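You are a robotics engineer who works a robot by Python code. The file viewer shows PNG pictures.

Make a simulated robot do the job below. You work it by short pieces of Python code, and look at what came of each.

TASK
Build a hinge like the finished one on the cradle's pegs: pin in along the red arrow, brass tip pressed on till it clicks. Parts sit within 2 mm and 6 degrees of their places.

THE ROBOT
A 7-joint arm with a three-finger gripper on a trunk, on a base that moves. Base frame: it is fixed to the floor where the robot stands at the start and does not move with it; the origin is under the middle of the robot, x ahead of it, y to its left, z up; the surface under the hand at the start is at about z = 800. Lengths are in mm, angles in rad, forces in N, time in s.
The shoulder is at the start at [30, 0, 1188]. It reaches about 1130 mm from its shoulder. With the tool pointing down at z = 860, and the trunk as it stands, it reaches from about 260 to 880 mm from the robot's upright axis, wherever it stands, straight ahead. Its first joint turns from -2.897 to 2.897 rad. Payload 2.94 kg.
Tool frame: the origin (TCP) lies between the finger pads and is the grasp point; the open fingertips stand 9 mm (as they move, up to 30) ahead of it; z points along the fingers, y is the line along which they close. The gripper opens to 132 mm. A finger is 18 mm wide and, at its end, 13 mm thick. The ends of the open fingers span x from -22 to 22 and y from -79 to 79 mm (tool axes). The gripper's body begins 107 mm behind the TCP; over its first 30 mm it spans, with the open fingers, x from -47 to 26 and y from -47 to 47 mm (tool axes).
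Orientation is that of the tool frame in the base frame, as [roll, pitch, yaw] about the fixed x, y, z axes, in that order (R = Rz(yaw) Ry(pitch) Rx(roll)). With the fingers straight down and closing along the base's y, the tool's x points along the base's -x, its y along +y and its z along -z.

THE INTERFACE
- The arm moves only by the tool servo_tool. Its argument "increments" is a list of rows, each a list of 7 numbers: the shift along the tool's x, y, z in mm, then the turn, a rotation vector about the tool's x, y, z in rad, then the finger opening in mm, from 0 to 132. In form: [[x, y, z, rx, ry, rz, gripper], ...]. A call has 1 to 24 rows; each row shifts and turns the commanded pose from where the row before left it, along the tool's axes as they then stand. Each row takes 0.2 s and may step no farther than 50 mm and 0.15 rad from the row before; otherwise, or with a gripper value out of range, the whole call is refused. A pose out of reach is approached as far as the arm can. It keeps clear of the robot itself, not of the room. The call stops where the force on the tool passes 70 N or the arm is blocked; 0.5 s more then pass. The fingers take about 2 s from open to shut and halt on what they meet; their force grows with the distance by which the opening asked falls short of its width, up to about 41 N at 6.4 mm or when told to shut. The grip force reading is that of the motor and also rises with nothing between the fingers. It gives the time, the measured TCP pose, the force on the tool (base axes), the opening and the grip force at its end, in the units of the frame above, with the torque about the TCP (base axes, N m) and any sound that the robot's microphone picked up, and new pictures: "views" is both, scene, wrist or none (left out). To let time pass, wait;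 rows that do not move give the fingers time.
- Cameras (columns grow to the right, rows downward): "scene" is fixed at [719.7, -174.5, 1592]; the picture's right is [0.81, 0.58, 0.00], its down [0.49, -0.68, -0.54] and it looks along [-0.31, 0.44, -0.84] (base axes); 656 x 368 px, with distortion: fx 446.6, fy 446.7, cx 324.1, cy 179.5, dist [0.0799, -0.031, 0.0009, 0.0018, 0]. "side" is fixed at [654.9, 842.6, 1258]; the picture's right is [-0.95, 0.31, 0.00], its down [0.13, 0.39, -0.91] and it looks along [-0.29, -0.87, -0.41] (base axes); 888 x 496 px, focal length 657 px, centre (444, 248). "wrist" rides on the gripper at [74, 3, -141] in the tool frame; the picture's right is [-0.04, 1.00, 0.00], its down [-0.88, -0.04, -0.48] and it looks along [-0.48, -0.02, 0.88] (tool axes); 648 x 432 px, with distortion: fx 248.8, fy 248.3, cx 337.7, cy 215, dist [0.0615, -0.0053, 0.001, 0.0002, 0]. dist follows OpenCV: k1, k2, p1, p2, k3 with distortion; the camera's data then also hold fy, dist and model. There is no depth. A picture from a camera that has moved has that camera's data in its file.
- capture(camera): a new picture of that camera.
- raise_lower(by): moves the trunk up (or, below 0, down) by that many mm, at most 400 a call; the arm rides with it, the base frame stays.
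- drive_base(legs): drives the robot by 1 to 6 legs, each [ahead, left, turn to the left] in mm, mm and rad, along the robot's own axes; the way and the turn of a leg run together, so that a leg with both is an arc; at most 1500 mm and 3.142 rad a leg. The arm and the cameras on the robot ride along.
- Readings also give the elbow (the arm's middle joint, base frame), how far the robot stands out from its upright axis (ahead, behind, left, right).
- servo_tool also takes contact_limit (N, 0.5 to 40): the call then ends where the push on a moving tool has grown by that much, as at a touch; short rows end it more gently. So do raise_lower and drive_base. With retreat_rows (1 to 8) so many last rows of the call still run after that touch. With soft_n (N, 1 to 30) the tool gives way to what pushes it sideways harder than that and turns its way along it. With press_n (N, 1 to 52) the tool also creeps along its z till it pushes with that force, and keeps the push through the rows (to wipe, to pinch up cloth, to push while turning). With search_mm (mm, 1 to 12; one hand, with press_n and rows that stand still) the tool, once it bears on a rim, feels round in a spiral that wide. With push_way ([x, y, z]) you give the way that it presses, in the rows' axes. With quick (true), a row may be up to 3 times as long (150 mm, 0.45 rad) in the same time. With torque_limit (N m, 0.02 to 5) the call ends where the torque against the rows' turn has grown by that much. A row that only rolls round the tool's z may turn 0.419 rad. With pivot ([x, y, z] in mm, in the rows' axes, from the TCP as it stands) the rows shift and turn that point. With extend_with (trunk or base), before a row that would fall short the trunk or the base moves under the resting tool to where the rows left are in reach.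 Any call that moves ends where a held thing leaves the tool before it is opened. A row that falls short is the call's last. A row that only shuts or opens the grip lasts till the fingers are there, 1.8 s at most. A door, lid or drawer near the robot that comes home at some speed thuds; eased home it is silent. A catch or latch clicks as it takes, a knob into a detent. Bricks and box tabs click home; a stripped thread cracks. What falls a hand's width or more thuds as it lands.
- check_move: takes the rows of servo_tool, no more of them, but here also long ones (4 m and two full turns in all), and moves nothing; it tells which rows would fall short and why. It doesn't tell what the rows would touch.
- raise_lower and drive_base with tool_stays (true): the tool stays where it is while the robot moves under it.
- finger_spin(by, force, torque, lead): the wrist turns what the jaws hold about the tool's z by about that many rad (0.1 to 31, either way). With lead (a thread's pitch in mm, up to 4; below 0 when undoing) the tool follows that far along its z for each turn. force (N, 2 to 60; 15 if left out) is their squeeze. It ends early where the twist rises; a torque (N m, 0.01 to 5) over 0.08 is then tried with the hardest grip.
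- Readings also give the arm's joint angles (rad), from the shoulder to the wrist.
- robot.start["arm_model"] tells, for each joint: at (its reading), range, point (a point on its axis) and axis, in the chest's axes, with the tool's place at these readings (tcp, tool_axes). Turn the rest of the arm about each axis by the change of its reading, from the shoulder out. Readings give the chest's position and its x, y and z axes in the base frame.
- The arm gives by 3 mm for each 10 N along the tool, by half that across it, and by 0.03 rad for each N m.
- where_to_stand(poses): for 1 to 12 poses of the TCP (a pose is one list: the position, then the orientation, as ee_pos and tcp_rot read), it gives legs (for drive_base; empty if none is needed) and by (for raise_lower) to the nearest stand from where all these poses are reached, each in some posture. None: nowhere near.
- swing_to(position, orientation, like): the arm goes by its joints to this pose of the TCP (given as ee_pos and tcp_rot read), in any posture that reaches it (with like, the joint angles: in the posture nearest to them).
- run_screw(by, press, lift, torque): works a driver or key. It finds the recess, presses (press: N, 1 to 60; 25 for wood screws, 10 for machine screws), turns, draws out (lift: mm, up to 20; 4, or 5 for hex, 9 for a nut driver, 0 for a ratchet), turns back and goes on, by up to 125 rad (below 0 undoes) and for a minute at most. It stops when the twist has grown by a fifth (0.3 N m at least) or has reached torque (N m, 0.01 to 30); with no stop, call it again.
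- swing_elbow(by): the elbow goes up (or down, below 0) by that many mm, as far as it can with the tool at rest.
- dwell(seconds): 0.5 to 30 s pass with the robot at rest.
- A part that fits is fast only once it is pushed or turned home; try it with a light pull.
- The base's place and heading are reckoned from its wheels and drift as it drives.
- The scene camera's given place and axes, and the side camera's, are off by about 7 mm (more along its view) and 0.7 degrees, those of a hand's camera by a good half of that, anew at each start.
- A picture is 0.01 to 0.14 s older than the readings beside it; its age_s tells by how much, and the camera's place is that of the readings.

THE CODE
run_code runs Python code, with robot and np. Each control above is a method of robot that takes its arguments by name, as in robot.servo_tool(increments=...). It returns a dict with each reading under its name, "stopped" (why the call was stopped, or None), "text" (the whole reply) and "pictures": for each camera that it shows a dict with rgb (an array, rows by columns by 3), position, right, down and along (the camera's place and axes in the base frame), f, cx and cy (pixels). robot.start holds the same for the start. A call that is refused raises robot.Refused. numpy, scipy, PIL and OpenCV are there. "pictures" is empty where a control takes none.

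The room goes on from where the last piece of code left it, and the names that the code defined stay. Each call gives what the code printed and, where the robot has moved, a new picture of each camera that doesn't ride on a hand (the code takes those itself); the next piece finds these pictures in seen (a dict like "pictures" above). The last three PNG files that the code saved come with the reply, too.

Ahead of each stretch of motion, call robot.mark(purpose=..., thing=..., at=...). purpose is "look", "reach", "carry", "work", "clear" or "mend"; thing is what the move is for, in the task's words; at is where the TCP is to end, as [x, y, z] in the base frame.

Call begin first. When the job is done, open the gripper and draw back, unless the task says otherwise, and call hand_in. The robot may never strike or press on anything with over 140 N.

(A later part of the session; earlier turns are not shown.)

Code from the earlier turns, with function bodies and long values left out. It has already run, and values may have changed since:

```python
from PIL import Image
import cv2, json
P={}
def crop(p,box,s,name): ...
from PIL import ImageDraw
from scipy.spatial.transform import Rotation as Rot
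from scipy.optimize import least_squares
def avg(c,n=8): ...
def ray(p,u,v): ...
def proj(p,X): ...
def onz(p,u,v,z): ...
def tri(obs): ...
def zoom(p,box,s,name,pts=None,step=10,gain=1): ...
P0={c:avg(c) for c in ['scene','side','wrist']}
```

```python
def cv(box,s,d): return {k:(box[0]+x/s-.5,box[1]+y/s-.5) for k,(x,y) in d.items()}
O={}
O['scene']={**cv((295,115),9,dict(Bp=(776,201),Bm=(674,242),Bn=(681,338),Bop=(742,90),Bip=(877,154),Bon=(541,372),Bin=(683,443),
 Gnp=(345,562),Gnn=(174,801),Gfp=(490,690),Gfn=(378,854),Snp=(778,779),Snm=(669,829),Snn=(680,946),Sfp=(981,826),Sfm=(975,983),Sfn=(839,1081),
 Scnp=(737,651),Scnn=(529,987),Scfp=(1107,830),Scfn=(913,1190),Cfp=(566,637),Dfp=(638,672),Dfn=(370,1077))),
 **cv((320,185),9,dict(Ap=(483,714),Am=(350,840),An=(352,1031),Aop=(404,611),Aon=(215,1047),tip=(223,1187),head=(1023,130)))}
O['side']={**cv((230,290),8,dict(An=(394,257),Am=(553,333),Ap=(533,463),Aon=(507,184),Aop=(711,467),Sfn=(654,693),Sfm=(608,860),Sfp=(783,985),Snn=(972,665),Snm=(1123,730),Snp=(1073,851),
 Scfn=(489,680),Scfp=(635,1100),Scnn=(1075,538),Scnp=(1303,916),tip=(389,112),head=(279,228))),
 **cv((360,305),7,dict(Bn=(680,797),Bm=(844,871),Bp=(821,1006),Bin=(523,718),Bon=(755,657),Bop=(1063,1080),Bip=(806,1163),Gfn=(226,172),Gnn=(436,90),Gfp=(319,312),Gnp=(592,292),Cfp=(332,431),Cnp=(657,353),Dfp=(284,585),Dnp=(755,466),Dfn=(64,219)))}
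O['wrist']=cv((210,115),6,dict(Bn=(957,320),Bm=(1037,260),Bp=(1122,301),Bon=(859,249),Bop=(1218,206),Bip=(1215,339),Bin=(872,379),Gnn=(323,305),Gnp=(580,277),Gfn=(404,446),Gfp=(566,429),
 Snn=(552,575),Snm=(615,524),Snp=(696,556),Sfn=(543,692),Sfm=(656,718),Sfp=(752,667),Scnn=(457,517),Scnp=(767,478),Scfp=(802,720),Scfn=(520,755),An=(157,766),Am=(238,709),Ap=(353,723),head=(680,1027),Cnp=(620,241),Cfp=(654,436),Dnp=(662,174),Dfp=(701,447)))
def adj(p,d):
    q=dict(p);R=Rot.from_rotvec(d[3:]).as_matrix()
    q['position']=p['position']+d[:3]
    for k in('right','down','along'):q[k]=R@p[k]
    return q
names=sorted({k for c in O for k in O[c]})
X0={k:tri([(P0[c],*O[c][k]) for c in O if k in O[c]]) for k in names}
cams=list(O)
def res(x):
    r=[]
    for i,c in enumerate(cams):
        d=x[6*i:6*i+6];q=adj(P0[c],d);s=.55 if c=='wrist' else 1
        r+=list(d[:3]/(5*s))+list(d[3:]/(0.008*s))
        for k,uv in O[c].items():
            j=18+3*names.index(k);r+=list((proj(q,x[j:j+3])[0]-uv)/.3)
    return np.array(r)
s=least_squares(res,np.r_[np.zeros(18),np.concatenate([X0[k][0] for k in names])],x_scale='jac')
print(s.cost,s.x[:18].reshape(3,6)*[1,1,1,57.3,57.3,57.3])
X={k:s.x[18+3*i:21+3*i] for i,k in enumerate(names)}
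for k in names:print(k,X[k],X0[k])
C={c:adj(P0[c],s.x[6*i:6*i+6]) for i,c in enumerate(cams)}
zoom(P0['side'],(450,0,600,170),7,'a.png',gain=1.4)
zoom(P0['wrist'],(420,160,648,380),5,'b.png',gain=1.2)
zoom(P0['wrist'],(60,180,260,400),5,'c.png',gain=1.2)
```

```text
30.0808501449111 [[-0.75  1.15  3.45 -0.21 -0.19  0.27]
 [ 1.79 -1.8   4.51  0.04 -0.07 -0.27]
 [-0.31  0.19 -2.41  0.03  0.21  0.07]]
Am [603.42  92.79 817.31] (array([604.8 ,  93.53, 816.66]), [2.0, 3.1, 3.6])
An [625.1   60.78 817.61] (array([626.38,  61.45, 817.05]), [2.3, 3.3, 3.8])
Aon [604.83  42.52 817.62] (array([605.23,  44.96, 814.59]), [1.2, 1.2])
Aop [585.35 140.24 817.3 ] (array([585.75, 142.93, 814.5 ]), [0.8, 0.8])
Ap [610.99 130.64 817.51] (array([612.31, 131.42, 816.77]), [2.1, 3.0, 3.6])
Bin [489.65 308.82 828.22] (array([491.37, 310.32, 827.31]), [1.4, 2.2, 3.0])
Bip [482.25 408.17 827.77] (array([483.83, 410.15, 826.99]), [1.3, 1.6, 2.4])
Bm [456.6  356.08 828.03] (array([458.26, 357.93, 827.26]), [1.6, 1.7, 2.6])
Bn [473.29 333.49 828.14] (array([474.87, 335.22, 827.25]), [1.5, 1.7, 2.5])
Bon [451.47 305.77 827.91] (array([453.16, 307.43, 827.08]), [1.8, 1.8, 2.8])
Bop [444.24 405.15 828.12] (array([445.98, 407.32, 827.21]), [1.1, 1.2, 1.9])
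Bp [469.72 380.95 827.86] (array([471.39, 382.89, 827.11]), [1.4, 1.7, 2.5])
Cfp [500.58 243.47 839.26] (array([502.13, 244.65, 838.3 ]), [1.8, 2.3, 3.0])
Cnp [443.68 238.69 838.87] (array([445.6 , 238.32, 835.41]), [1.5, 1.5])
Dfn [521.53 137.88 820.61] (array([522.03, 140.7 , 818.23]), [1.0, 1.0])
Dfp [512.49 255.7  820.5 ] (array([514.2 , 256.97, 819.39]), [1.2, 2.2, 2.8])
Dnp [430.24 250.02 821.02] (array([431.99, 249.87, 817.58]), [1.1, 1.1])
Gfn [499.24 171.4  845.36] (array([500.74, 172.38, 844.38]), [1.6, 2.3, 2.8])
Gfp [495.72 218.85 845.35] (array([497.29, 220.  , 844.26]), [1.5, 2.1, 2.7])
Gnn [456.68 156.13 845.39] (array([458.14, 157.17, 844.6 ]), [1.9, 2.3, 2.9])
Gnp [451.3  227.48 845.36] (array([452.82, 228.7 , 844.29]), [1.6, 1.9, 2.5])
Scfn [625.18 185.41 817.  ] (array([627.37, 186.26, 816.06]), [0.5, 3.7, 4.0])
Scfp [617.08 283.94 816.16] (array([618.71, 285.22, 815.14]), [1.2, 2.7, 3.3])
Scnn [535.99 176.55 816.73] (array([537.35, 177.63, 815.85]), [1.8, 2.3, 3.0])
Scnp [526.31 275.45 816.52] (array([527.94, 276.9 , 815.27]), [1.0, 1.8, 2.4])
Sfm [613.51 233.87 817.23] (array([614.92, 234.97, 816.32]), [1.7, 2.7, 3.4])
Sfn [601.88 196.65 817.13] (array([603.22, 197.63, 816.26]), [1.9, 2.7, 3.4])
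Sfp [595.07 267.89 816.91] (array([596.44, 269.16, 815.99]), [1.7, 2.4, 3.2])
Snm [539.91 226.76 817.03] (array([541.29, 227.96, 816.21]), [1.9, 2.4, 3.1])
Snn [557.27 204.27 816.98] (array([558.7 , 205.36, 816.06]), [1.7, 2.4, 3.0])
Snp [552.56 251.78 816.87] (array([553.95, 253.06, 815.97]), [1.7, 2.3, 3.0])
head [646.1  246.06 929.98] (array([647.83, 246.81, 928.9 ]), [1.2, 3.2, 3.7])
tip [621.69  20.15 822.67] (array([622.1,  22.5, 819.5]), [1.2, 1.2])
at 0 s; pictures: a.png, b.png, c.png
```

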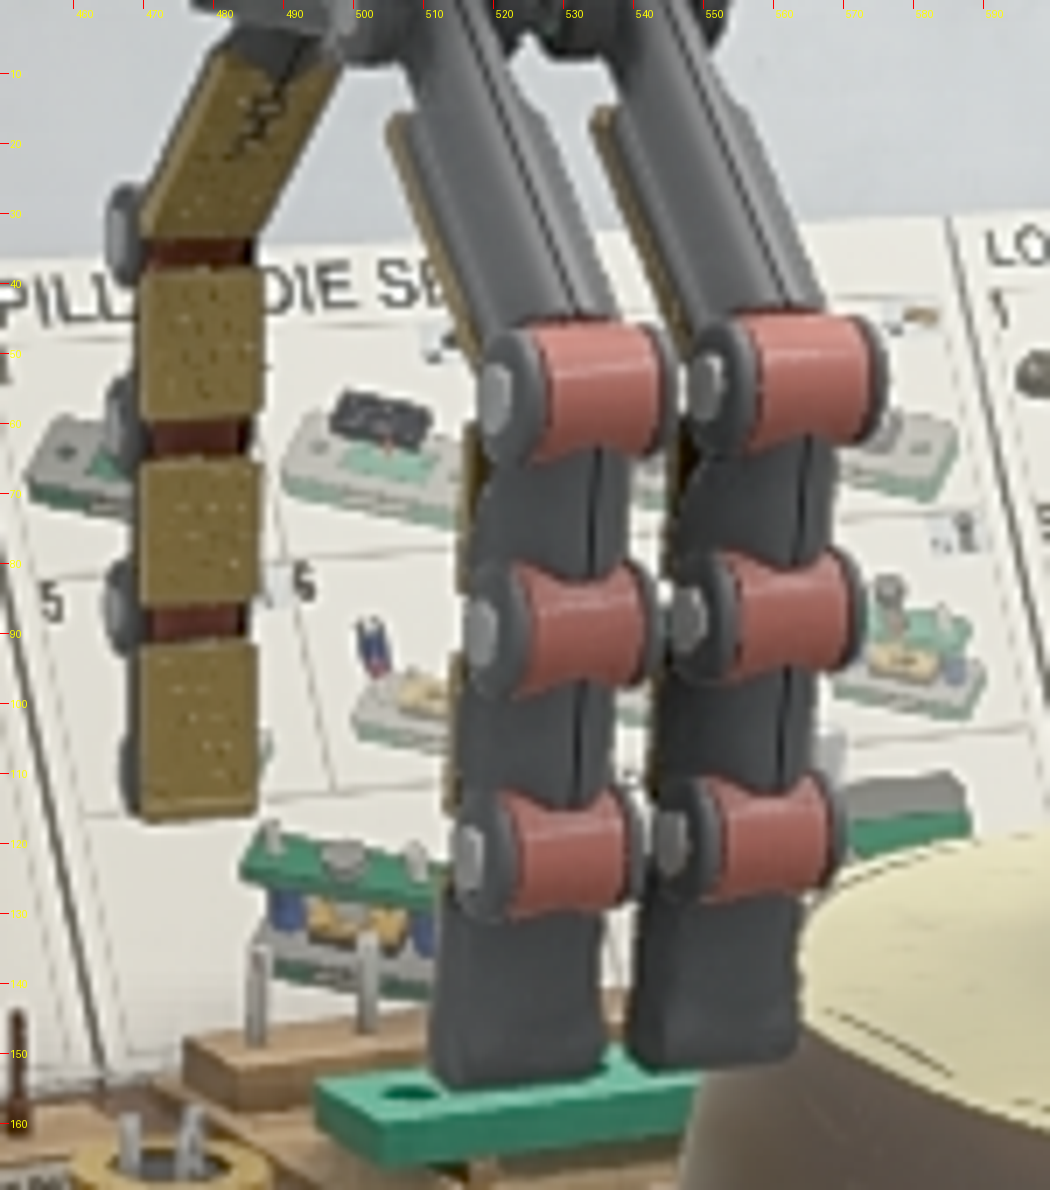

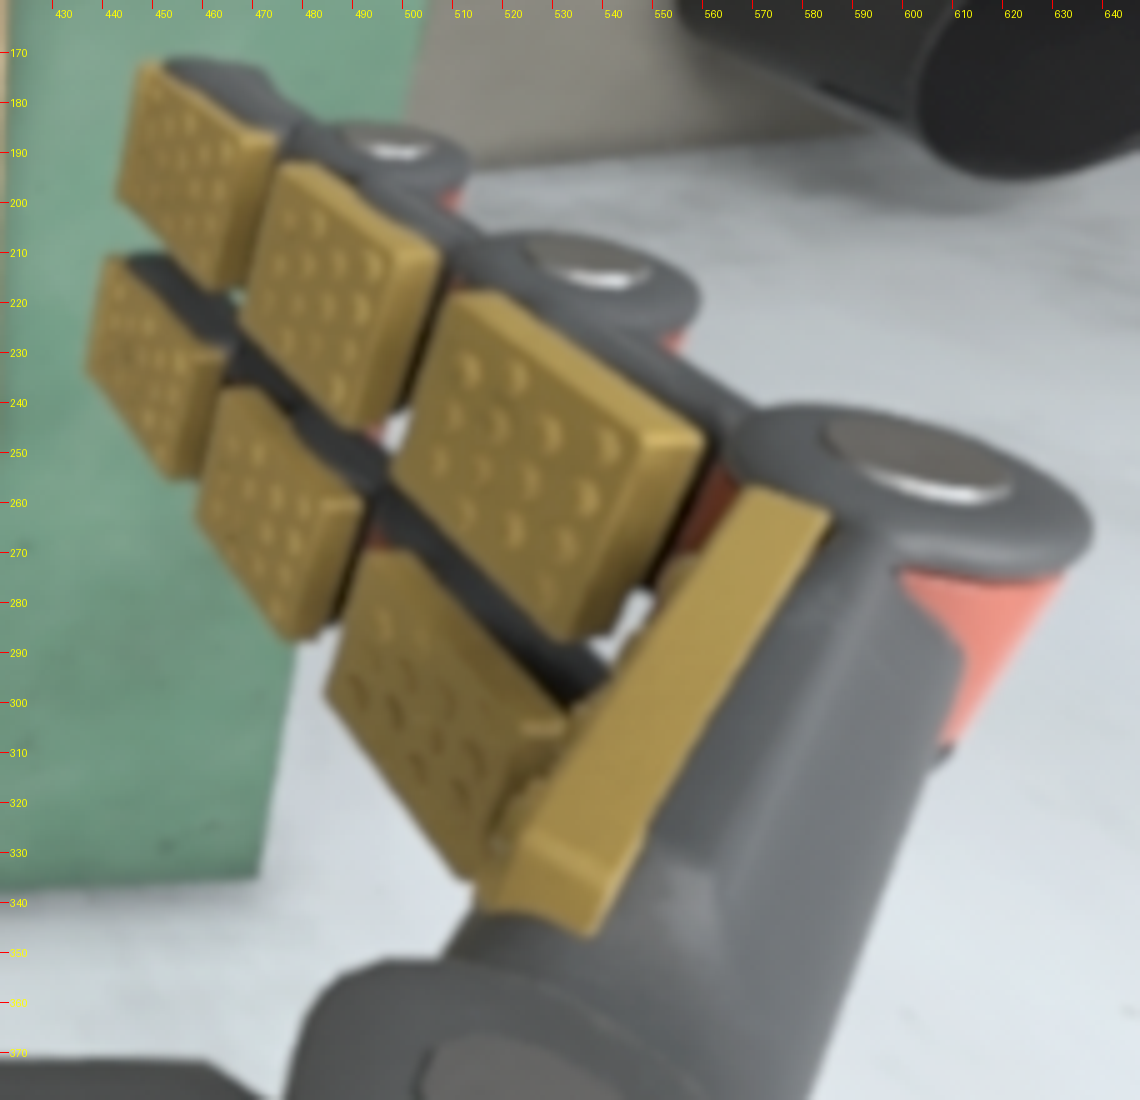

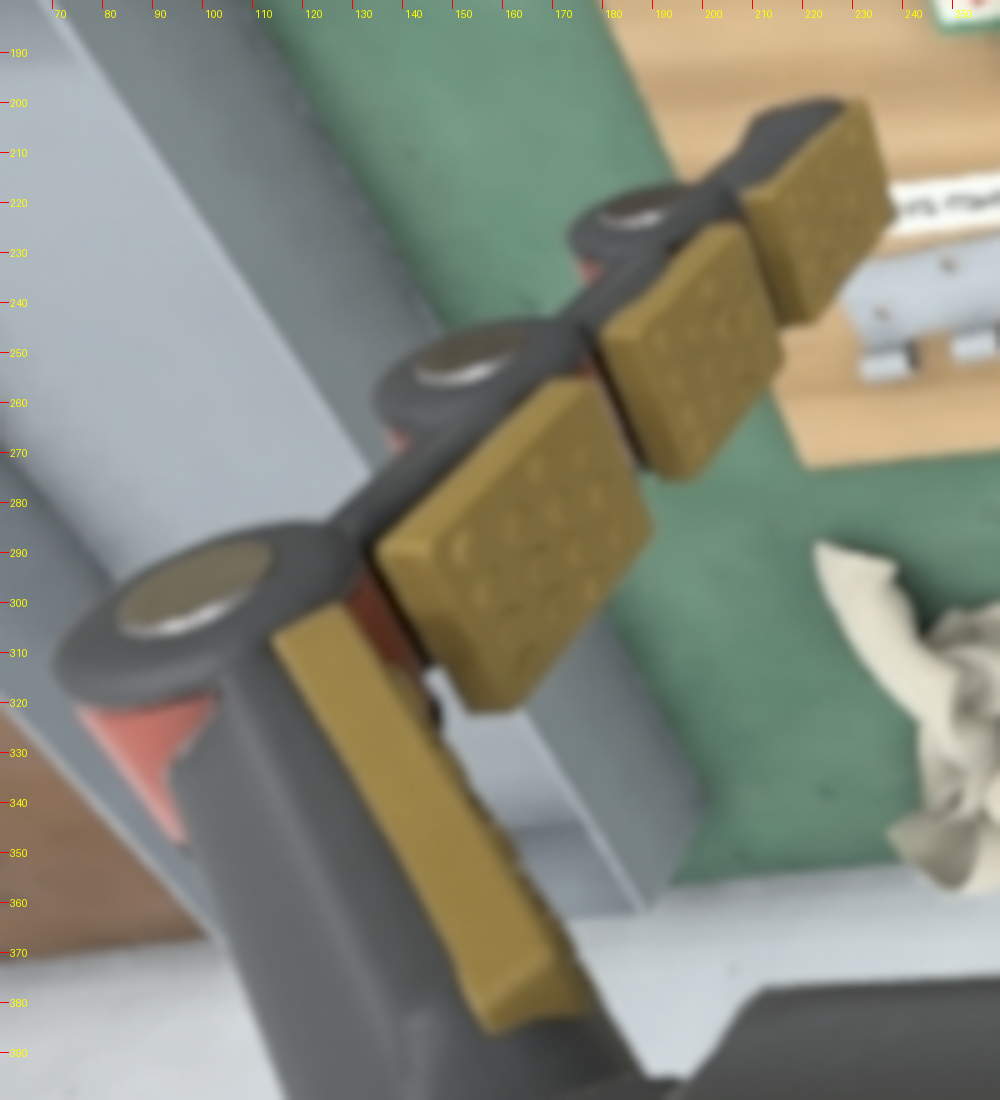

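```python
from scipy.spatial.transform import Slerp
from scipy.interpolate import CubicSpline
def pose(r): return np.array(r['ee_pos'],float),Rot.from_euler('xyz',r['tcp_rot']).as_matrix()
def Rz(a): return Rot.from_euler('z',a,degrees=True).as_matrix()
def Ry(a): return Rot.from_euler('y',a,degrees=True).as_matrix()
def Rx(a): return Rot.from_euler('x',a,degrees=True).as_matrix()
RD=np.diag([-1.,1,-1])
last=robot.start
p0,R0=pose(last)
w=P0['wrist']
camT=dict(w);camT['position']=R0.T@(w['position']-p0)
for k in('right','down','along'):camT[k]=R0.T@w[k]
np.set_printoptions(precision=3)
print({k:camT[k] for k in('position','right','down','along')})
def onplane(p,u,v,n,c):
    o,r=ray(p,u,v);n=np.array(n,float);return o+r*(c-o@n)/(r@n)
F=cv((420,160),5,dict(a=(139,63),b=(115,197),c=(104,256),d=(86,370),e=(243,141),f=(642,437),g=(390,467),h=(324,692),i=(452,290),j=(367,550)))
for k in F:print(k,onplane(camT,*F[k],[0,1,0],66))
F2=cv((60,180),5,dict(a=(863,99),b=(897,215),c=(654,527),d=(588,378),e=(432,548)))
for k in F2:print(k,onplane(camT,*F2[k],[0,1,0],-66))
def toT(c,p,R):
    q=dict(c);q['position']=R.T@(c['position']-p)
    for k in('right','down','along'):q[k]=R.T@c[k]
    return q
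sT=toT(C['side'],p0,R0)
F3=cv((450,0),7,dict(a=(141,822),b=(259,815),c=(141,648),d=(258,643),e=(141,272),f=(263,267)))
for k in F3:print('side',k,onplane(sT,*F3[k],[0,1,0],-66))
for uv in [(249,271),(384,356.5),(479,168.5),(363.5,115.5)]:print(onz(C['scene'],*uv,814))
for uv in [(427,429),(422.5,423.5),(449.5,467.5),(445,461.5),(509,450),(482,413.5)]:print('rail',onz(C['side'],*uv,825))

def rows_for(poses,grips,start=None):
    p,R=pose(last) if start is None else start
    rows=[]
    for (q,S),g in zip(poses,grips):
        rows.append([*map(float,R.T@(q-p)),*map(float,Rot.from_matrix(R.T@S).as_rotvec()),float(g)]);p,R=q,S
    return rows
def bez(pts,t):
    pts=[np.array(q,float) for q in pts]
    while len(pts)>1:pts=[a*(1-t)+b*t for a,b in zip(pts,pts[1:])]
    return pts[0]
def ease(t,a=.25):
    v=1/(1-a)
    return v*t*t/(2*a) if t<a else (1-v*(1-t)**2/(2*a) if t>1-a else v*(t-a/2))
def path(q,S,g,via=(),n=None,vmax=40,wmax=.14,rot=(0,1),rv=None,start=None,nmin=3):
    p,R=pose(last) if start is None else start
    if rv is None: rv=Rot.from_matrix(S@R.T).as_rotvec()
    for m in ([n] if n else range(nmin,80)):
        ts=[ease((i+1)/m) for i in range(m)]
        ps=[(bez([p,*via,q],t),Rot.from_rotvec(rv*np.clip((t-rot[0])/(rot[1]-rot[0]),0,1)).as_matrix()@R) for t in ts]
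        rows=rows_for(ps,[g]*m,(p,R));a=np.array(rows)
        if np.linalg.norm(a[:,:3],axis=1).max()<=vmax and np.linalg.norm(a[:,3:6],axis=1).max()<=wmax:break
    return rows
def go(rows,**k):
    global last
    last=robot.servo_tool(increments=rows,**k)
    print({x:last.get(x) for x in('time','ee_pos','tcp_rot','wrist_force','ft_torque','finger_gap','grip_force','stopped')})
    ex=[l for l in last['text'].split('\n') if not l.startswith(('time','ee_pos','tcp_rot','wrist_force','ft_torque','finger_gap','grip_force','elbow','trunk','robot x','stands','chest'))]
    print('   ',ex)
    return last
aA=np.degrees(np.arctan2(-(X['Ap']-X['An'])[0],(X['Ap']-X['An'])[1]));oA=(X['Ap']+X['An'])/2
gA=oA+Rz(aA)@[12,0,0];print(aA,gA)
rows=path([gA[0],gA[1],875],Rz(aA)@RD,114,via=[[gA[0]-20,gA[1]+20,1010]])
print(len(rows),robot.check_move(increments=rows)['text'])
```

```text
{'position': array([  73.155,    3.083, -139.017]), 'right': array([-0.043,  0.999, -0.002]), 'down': array([-0.877, -0.039, -0.478]), 'along': array([-0.478, -0.019,  0.878])}
a [21.424 66.     3.895]
b [ 3.974 66.     3.848]
c [-4.466 66.     4.014]
d [-21.571  66.      3.499]
e [ 22.187  66.    -22.2  ]
f [ 23.563  66.    -73.733]
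g [  6.645  66.    -54.682]
h [-18.349  66.    -55.214]
i [ 23.553  66.    -55.083]
j [ -1.836  66.    -55.054]
a [  9.014 -66.      4.991]
b [ -8.305 -66.      5.568]
c [ -5.752 -66.    -53.929]
d [ 10.996 -66.    -54.097]
e [ 10.777 -66.    -72.66 ]
side a [ -7.65  -66.      6.264]
side b [ 10.953 -66.      6.687]
side c [ -7.982 -66.    -19.024]
side d [ 10.174 -66.    -18.535]
side e [ -8.665 -66.    -71.041]
side f [  9.641 -66.    -70.949]
[433.817 -12.287 814.   ]
[709.44    7.581 814.   ]
[674.603 439.305 814.   ]
[400.883 420.281 814.   ]
rail [505.756 335.846 825.   ]
rail [507.597 326.325 825.   ]
rail [501.898 394.138 825.   ]
rail [503.347 385.334 825.   ]
rail [439.982 390.166 825.   ]
rail [444.449 330.864 825.   ]
11.417534182484166 [629.807  98.082 817.563]
16 every row is in reach
at 0 s; pictures: scene, side
```

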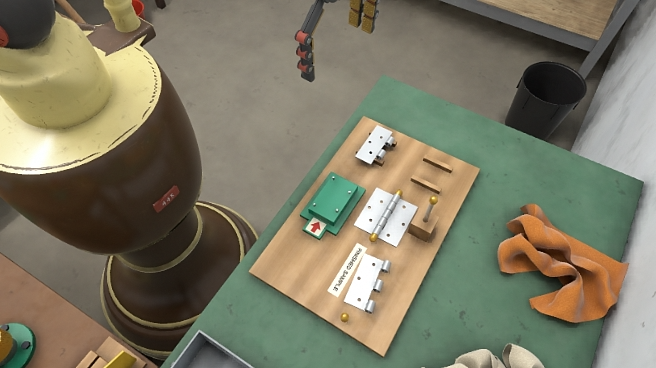

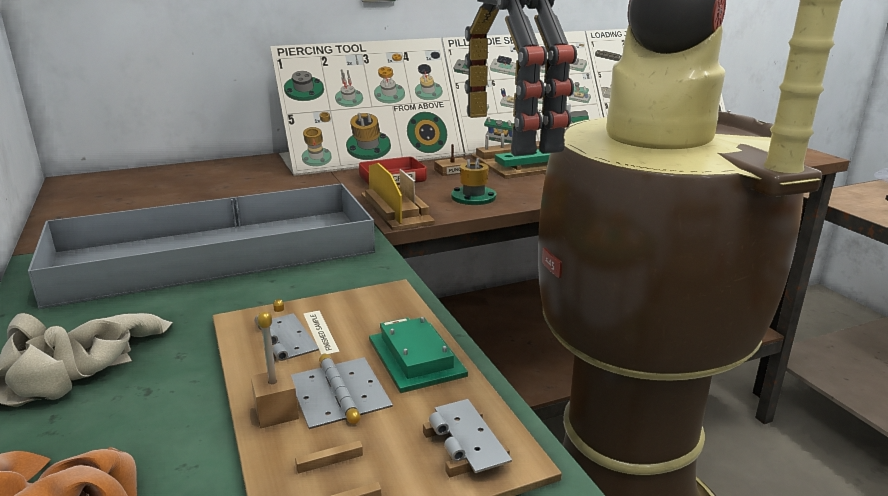

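```python
robot.mark(purpose='reach',thing='three-knuckle hinge leaf',at=[float(gA[0]),float(gA[1]),836.])
go(rows)
LOG={'0':dict(r=robot.start,P=P0)}
def snap(name,n=8):
    P={}
    for c in ['scene','side','wrist']:
        ps=[robot.capture(camera=c)['pictures'][c] for i in range(n if c=='wrist' else 3)]
        p=dict(ps[-1]); p['rgb']=np.clip(np.mean([q['rgb'].astype(float) for q in ps],0)+.5,0,255).astype(np.uint8);P[c]=p
    LOG[name]=dict(r=last,P=P);return P
P1=snap('1')
zoom(P1['wrist'],(0,0,648,432),2.2,'a.png',pts=proj(P1['wrist'],[X[k] for k in names]),step=50)
zoom(P1['side'],(210,170,380,390),6,'b.png')
print(toT(P1['wrist'],*pose(last))['position'])
```

```text
{'time': 4.4, 'ee_pos': [629.5, 96.7, 876.1], 'tcp_rot': [3.141, 0.006, -2.946], 'wrist_force': [0.1, -0.7, -0.6], 'ft_torque': [0.0, 0.0, -0.02], 'finger_gap': 114.0, 'grip_force': 0.1, 'stopped': None}
    ['joint angles: [-0.159, 0.499, 0.56, 1.449, 0.005, 0.623, -0.044]', "joints allow a turn about the tool's z of: [2.967, -2.967]"]
[  72.848    4.284 -140.337]
at 4 s; pictures: scene, side, a.png, b.png
```

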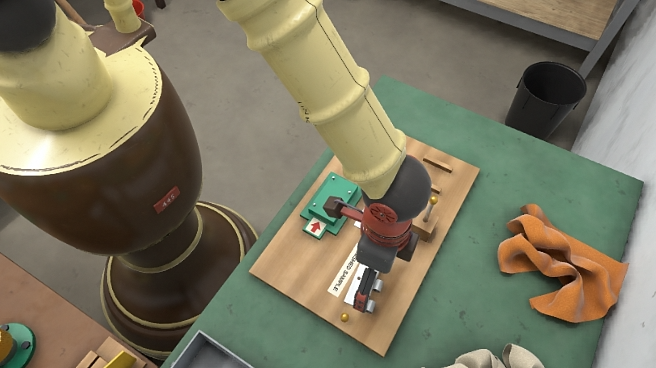

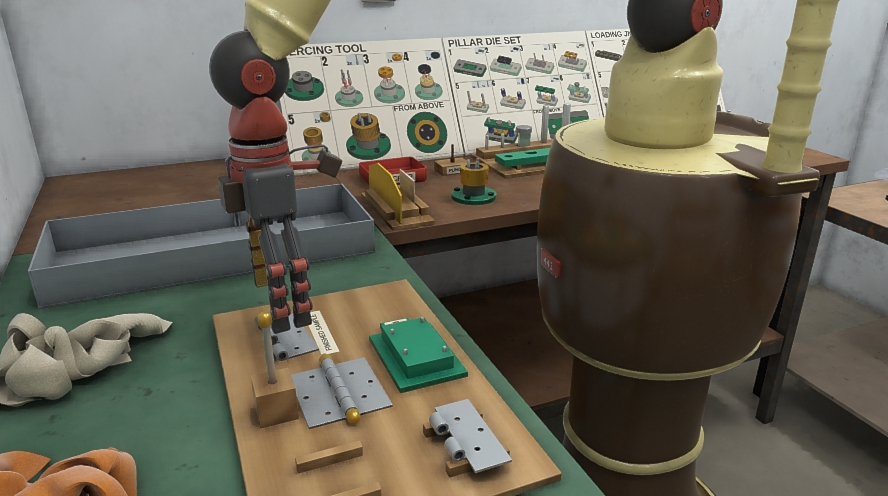

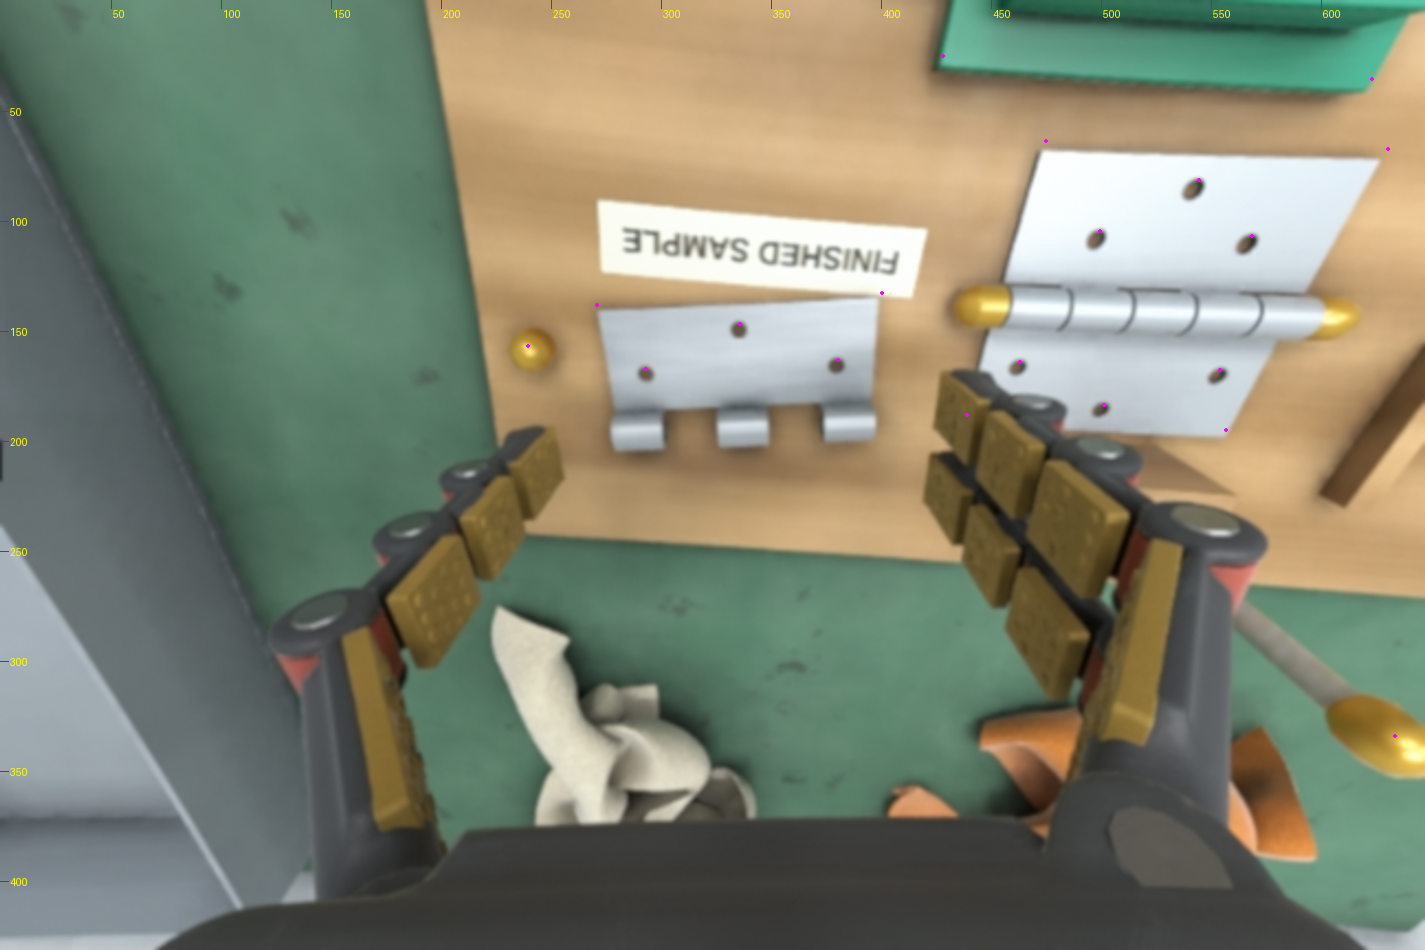

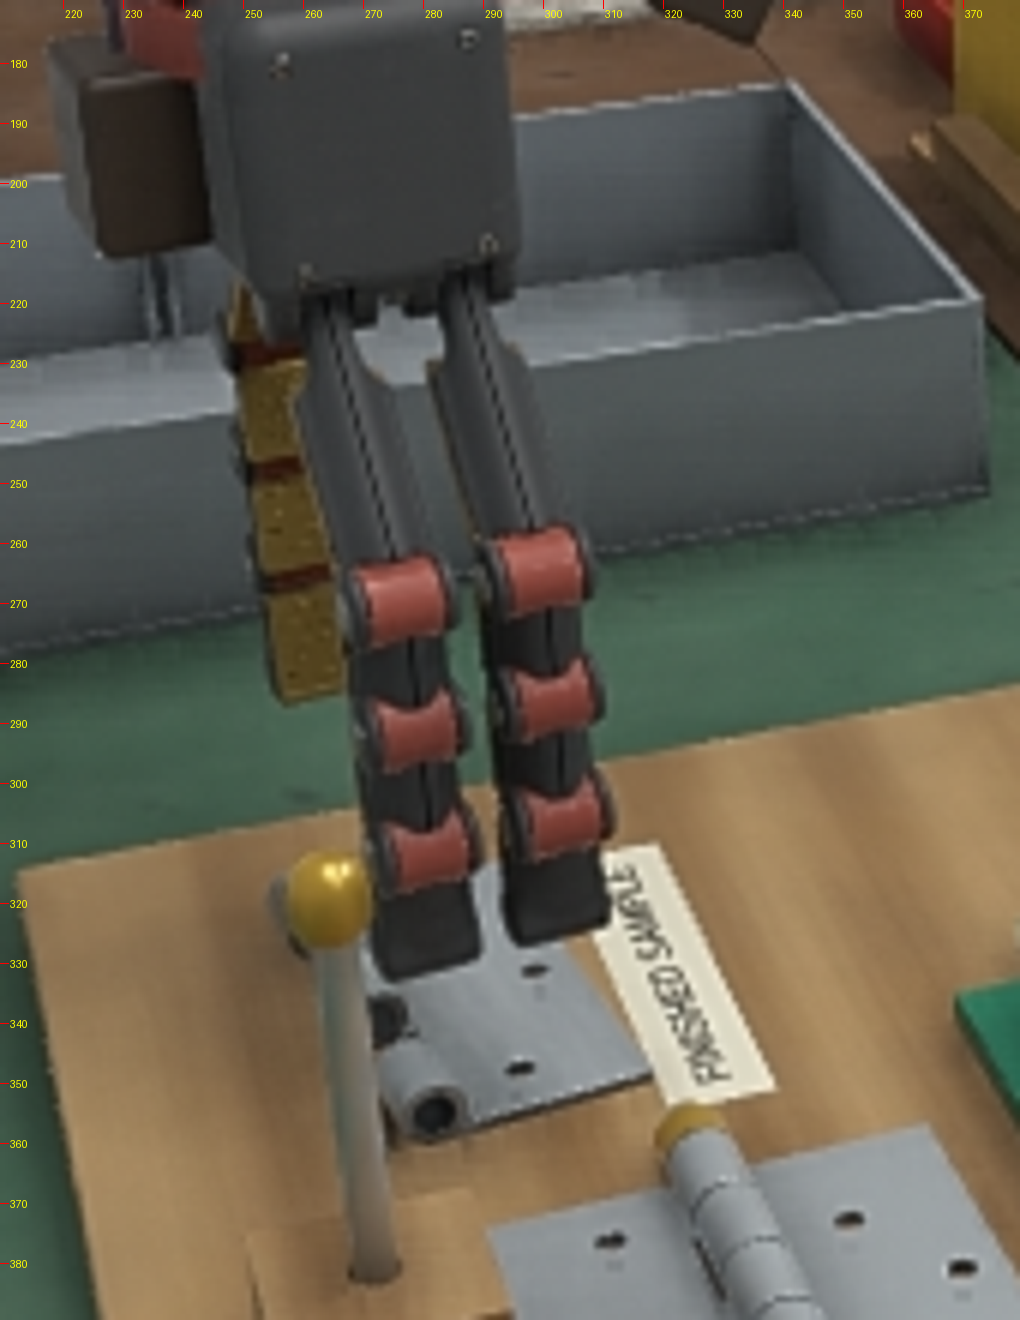

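```python
zoom(P1['wrist'],(215,120,455,255),6,'a.png')
zoom(P1['wrist'],(415,10,635,215),6,'b.png')
c1=toT(P1['wrist'],*pose(last));print({k:c1[k] for k in('position','right','down','along')})
print(last['text'])
r=robot.capture(camera='wrist');print(r['text']);print({k:v for k,v in r['pictures']['wrist'].items() if k!='rgb'})
AM=robot.start['arm_model']
def fk(r,q=None):
    q=np.array(r['joint angles'] if q is None else q)-AM['at'];R=np.eye(3);t=np.zeros(3)
    for i in range(7):
        a=np.array(AM['axis'][i]);a/=np.linalg.norm(a);Ri=Rot.from_rotvec(a*q[i]).as_matrix();pt=np.array(AM['point'][i])
        t=t+R@(pt-Ri@pt);R=R@Ri
    Cc=np.array(r['chest axes']).T
    return Cc@(R@AM['tcp']+t)+r['chest position'],Cc@R@np.array(AM['tool_axes']).T
for r in (robot.start,last):
    p,R=fk(r);print(p,Rot.from_matrix(R).as_euler('xyz'),r['ee_pos'],r['tcp_rot'])
```

```text
{'position': array([  72.848,    4.284, -140.337]), 'right': array([-0.041,  0.999, -0.002]), 'down': array([-0.879, -0.037, -0.476]), 'along': array([-0.475, -0.018,  0.88 ])}
time: 4.4
ee_pos: [629.5, 96.7, 876.1]
tcp_rot: [3.141, 0.006, -2.946]
wrist_force: [0.1, -0.7, -0.6]
ft_torque: [0.0, 0.0, -0.02]
finger_gap: 114.0
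grip_force: 0.1
joint angles: [-0.159, 0.499, 0.56, 1.449, 0.005, 0.623, -0.044]
elbow: [346.5, 49.2, 1455.8]
joints allow a turn about the tool's z of: [2.967, -2.967]
trunk travel left (down, up): [-251.0, 289.0]
robot x, y, heading: [0.9, -1.4, -0.002]
stands out: [687.0, 270.0, 277.0, 270.0]
chest position: [7.1, 0.8, 1187.1]
chest axes: [[1.0, 0.0, -0.0053], [0.0, 1.0, -0.0017], [0.0053, 0.0017, 1.0]]
taken
{'position': array([ 556.4,   86.5, 1016. ]), 'right': array([-0.154,  0.988,  0.003]), 'down': array([0.867, 0.134, 0.481]), 'along': array([ 0.475,  0.077, -0.877]), 'f': 248.8, 'cx': 337.7, 'cy': 215.0, 'fy': 248.3, 'dist': array([ 0.061, -0.005,  0.001,  0.   ,  0.   ]), 'model': 'radial', 'age_s': 0.081}
[ 407.308  278.151 1115.673] [ 3.141  0.001 -3.142] [411.5, 280.9, 1113.8] [-3.139, -0.004, -3.141]
[628.252  94.19  880.346] [ 3.138  0.009 -2.943] [629.5, 96.7, 876.1] [3.141, 0.006, -2.946]
at 4 s; pictures: a.png, b.png
```

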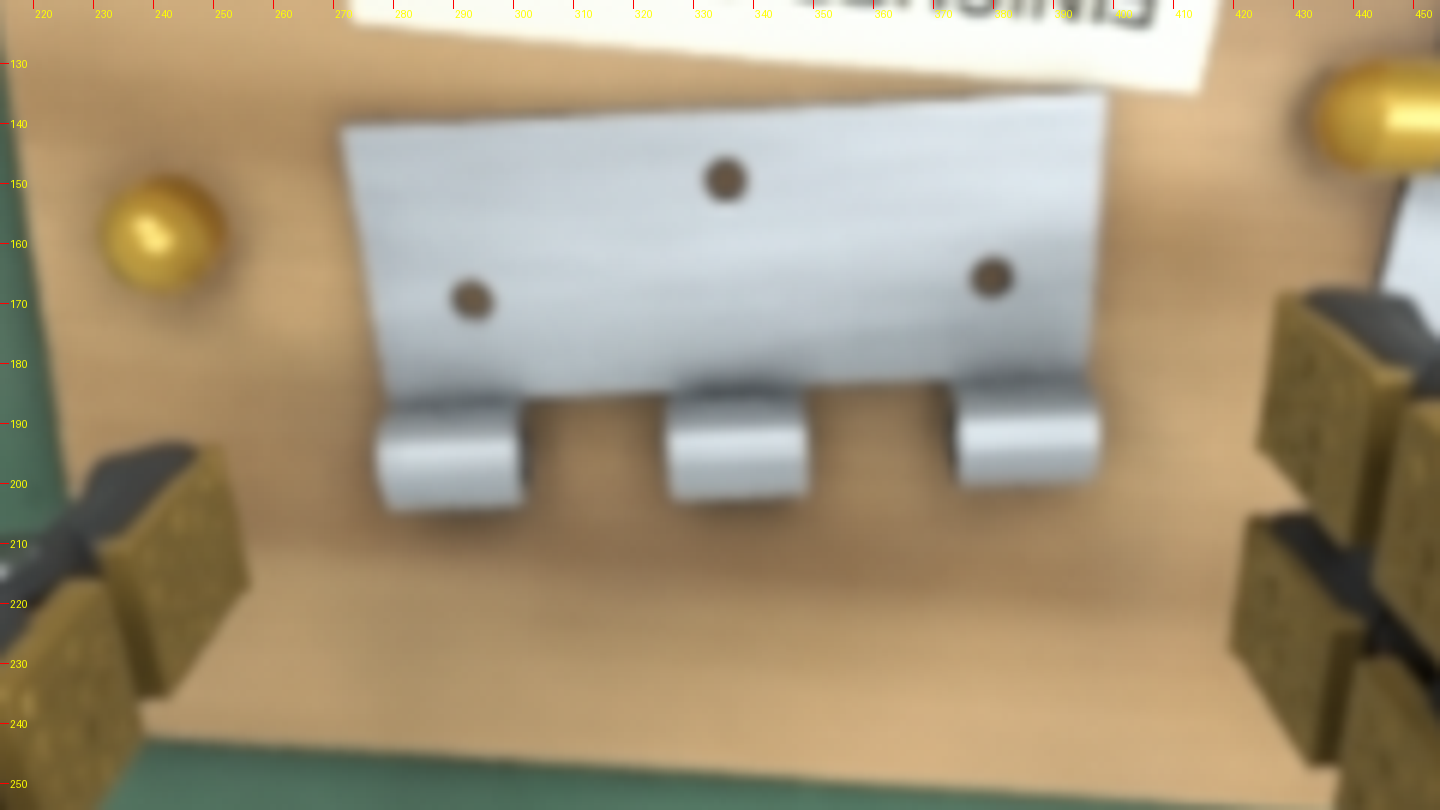

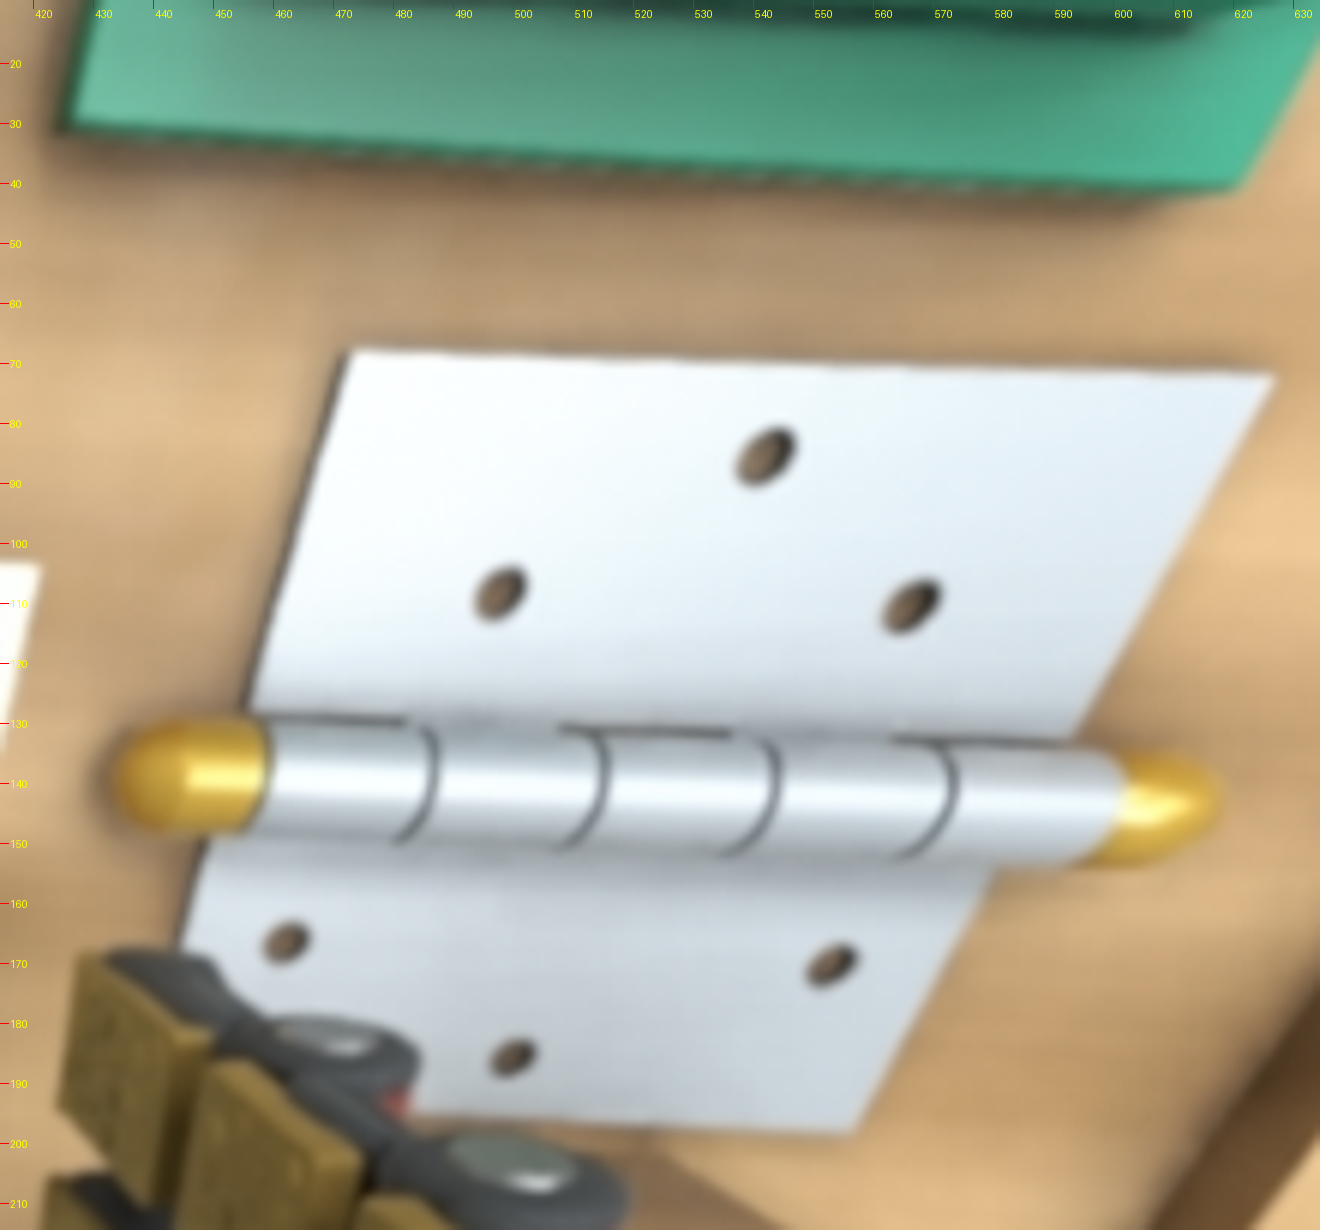

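```python
camN=dict(camT);camN['position']=np.array([73.7,3.2,-140.7])
Rm=Rot.from_matrix([np.stack([c[k] for k in('right','down','along')],1) for c in(camT,c1)]).mean().as_matrix()
camN['right'],camN['down'],camN['along']=Rm.T
def fromT(c,p,R):
    q=dict(c);q['position']=R@c['position']+p
    for k in('right','down','along'):q[k]=R@c[k]
    return q
def campose(w):
    R=Rot.from_matrix(np.stack([w[k] for k in('right','down','along')],1)@Rm.T).as_matrix()
    return w['position']-R@camN['position'],R
OBS=[]  # snap, cam, name, uv, sigma
def add(sn,cam,d,sg=.3):
    for k,uv in d.items():OBS.append((sn,cam,k,np.array(uv),sg))
for c in O:
    for k,uv in O[c].items():
        if k in('tip','head'):continue
        add('0',c,{k:uv},.2 if k in('Ap','Am','An','Bp','Bm','Bn','Snp','Snm','Snn','Sfp','Sfm','Sfn') else .5)
add('1','wrist',cv((215,120),6,dict(An=(472,300),Am=(725,179),Ap=(992,277))),.2)
add('1','wrist',cv((215,120),6,dict(Aon=(341,127),Aop=(1108,93))),.5)
add('1','wrist',cv((415,10),6,dict(Snn=(501,594),Snm=(766,457),Snp=(912,606),Sfn=(287,943),Sfm=(513,1058),Sfp=(832,965))),.2)
add('1','wrist',cv((415,10),6,dict(Scnn=(352,349),Scnp=(1278,374),Scfp=(855,1134),Dfn=(73,121),Dfp=(1240,189))),.6)
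FOBS=[] # snap, cam, (x, side, dz), uv
def addf(sn,cam,box,s,l,sg=.6):
    for key,(x,y) in l:FOBS.append((sn,cam,key,np.array([box[0]+x/s-.5,box[1]+y/s-.5]),sg))
addf('0','wrist',(420,160),5,[((21.7,1,0),(139,61)),((4.3,1,0),(114,197)),((-4.3,1,0),(104,254)),((-21.7,1,0),(85,370))])
addf('0','wrist',(60,180),5,[((8.7,-1,0),(864,98)),((-8.7,-1,0),(898,215))])
addf('0','side',(450,0),7,[((-8.7,-1,0),(141,822)),((8.7,-1,0),(259,815))])
addf('0','scene',(270,0),8,[((21.7,1,0),(627,186)),((4.3,1,0),(697,220)),((-4.3,1,0),(731,236)),((-21.7,1,0),(803,270))])
addf('1','wrist',(215,120),6,[((21.7,1,0),(1278,292)),((4.3,1,0),(1255,448)),((-4.3,1,0),(1247,514)),((-21.7,1,0),(1228,648)),((8.7,-1,0),(220,445)),((-8.7,-1,0),(251,586))])
addf('1','side',(210,170),6,[((-8.7,-1,0),(279,706))])
ZP=[] # (name, z, sigma)
def ba(verbose=True):
    global X,CAM,POSE,ZT
    nm=sorted({o[2] for o in OBS});sn=sorted({o[0] for o in OBS+FOBS});fs=sorted({o[0] for o in FOBS})
    def unpack(x):
        CAM={'scene':adj(P0['scene'],x[:6]),'side':adj(P0['side'],x[6:12]),'wrist':adj(camN,x[12:18])}
        PO={};i=18
        for s_ in sn:
            p,R=pose(LOG[s_]['r']);PO[s_]=(p+x[i:i+3],Rot.from_rotvec(x[i+3:i+6]).as_matrix()@R);i+=6
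        zt={s_:x[i+j] for j,s_ in enumerate(fs)};i+=len(fs)
        return CAM,PO,zt,{k:x[i+3*j:i+3*j+3] for j,k in enumerate(nm)}
    def res(x,det=False):
        CAM,PO,zt,XX=unpack(x);r=[]
        for i,s_ in enumerate((1,1,.5)):r+=[x[6*i:6*i+3]/(5*s_),x[6*i+3:6*i+6]/(.008*s_)]
        W={}
        for j,s_ in enumerate(sn):
            d=x[18+6*j:24+6*j];r+=[d[:3]/.5,d[3:]/.002]
            w=LOG[s_]['P']['wrist'];pc,Rc=campose(w);p,R=PO[s_]
            r+=[(p+R@camN['position']-w['position'])/.5,Rot.from_matrix(R@Rc.T).as_rotvec()/.002]
            W[s_]=fromT(CAM['wrist'],p,R)
        D=[]
        for s_,c,k,uv,sg in OBS:
            e=proj(W[s_] if c=='wrist' else CAM[c],XX[k])[0]-uv;r.append(e/sg);D.append((s_,c,k,e,sg))
        for s_,c,k,uv,sg in FOBS:
            p,R=PO[s_];pt=p+R@[k[0],k[1]*LOG[s_]['r']['finger_gap']/2,zt[s_]+k[2]]
            e=proj(W[s_] if c=='wrist' else CAM[c],pt)[0]-uv;r.append(e/sg);D.append((s_,c,k,e,sg))
        for k,z,sg in ZP:r.append([(XX[k][2]-z)/sg])
        lv=[XX[k][2] for k in('Ap','Am','An','Snp','Snm','Snn','Sfp','Sfm','Sfn')];r.append((lv-np.mean(lv))/.1)
        return D if det else np.concatenate(r)
    x0=np.r_[np.zeros(18+6*len(sn)),[10]*len(fs),np.concatenate([X.get(k,[500,200,840]) for k in nm])]
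    s=least_squares(res,x0,x_scale='jac',loss='soft_l1',f_scale=2)
    CAM,POSE,ZT,XX=unpack(s.x);X.update(XX)
    if verbose:
        print('cost',s.cost,len(s.fun));print(s.x[:18+6*len(sn)].reshape(-1,6)*[1,1,1,57.3,57.3,57.3],sn,ZT)
        for d in res(s.x,True):
            if np.abs(d[3]).max()>2.2*d[4]:print(d)
ba()
for k in X:print(k,X[k])
for s_ in POSE:print(POSE[s_][0],campose(LOG[s_]['P']['wrist'])[0],LOG[s_]['r']['ee_pos'])
```

```text
cost 33.90081334159162 297
[[ 1.543 -3.151  4.91  -0.07  -0.327  0.457]
 [ 2.017  0.189  3.089  0.053  0.08  -0.023]
 [-1.427 -1.27   1.92  -0.098  0.364 -0.299]
 [ 0.51  -0.137 -1.266  0.019 -0.051 -0.078]
 [ 0.001  0.759 -0.036 -0.009  0.1    0.075]] ['0', '1'] {'0': np.float64(6.083936175337024), '1': np.float64(14.146418105391108)}
('0', 'side', 'Scfn', array([-1.136,  0.054]), 0.5)
Am [605.707  91.776 814.23 ]
An [627.663  59.761 814.26 ]
Aon [607.222  41.351 814.261]
Aop [587.272 139.017 813.966]
Ap [613.158 129.985 814.27 ]
Bin [490.66  308.701 825.845]
Bip [482.888 408.593 825.734]
Bm [457.318 356.092 825.855]
Bn [474.152 333.445 825.876]
Bon [452.329 305.444 825.585]
Bop [444.746 405.381 826.136]
Bp [470.397 381.167 825.754]
Cfp [501.904 243.    836.724]
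Cnp [444.779 238.01  836.522]
Dfn [523.287 136.718 817.663]
Dfp [513.863 255.705 818.254]
Dnp [431.195 249.374 818.693]
Gfn [500.843 170.437 842.693]
Gfp [497.134 218.189 842.797]
Gnn [458.154 154.855 842.763]
Gnp [452.482 226.646 842.892]
Scfn [627.343 185.283 814.129]
Scfp [618.751 284.877 814.096]
Scnn [537.71  175.736 813.813]
Scnp [527.549 275.338 813.981]
Sfm [615.189 233.805 814.251]
Sfn [603.805 196.48  814.258]
Sfp [596.495 268.118 814.246]
Snm [541.62  226.235 814.229]
Snn [559.031 203.9   814.244]
Snp [554.055 251.618 814.235]
head [646.103 246.061 929.982]
tip [621.687  20.15  822.675]
[ 412.01   280.763 1112.534] [ 412.267  280.681 1112.236] [411.5, 280.9, 1113.8]
[629.501  97.459 876.064] [629.885  97.982 875.62 ] [629.5, 96.7, 876.1]
at 4 s; pictures: none, as the robot has not moved
```

```python
aA=np.degrees(np.arctan2(-(X['Ap']-X['An'])[0],(X['Ap']-X['An'])[1]));oA=(X['Ap']+X['An'])/2
gA=oA+Rz(aA)@[11.5,0,0];print(aA,gA)
RA=Rz(aA)@RD
rows=path([gA[0],gA[1],834],RA,109,via=[[gA[0],gA[1],860]],start=POSE['1'],n=5)+[[0,0,1.2,0,0,0,109]]*8
go(rows,contact_limit=3)
P2=snap('2')
zoom(P2['wrist'],(210,130,470,290),5,'a.png')
zoom(P2['side'],(230,270,350,380),8,'b.png')
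```

```text
11.669802605384227 [631.673  97.199 814.265]
{'time': 8.1, 'ee_pos': [631.8, 96.6, 830.4], 'tcp_rot': [-3.141, -0.001, -2.936], 'wrist_force': [-0.2, -0.4, -1.4], 'ft_torque': [0.01, 0.02, -0.01], 'finger_gap': 108.6, 'grip_force': 0.0, 'stopped': "stopped in row 12: the force on the tool changed by as much as was asked; the commanded pose now lies on the row's line, as far along as the tool got"}
    ['joint angles: [-0.159, 0.579, 0.581, 1.405, 0.002, 0.569, -0.049]', "joints allow a turn about the tool's z of: [2.967, -2.967]", "stopped in row 12: the force on the tool changed by as much as was asked; the commanded pose now lies on the row's line, as far along as the tool got"]
at 8 s; pictures: scene, side, a.png, b.png
```

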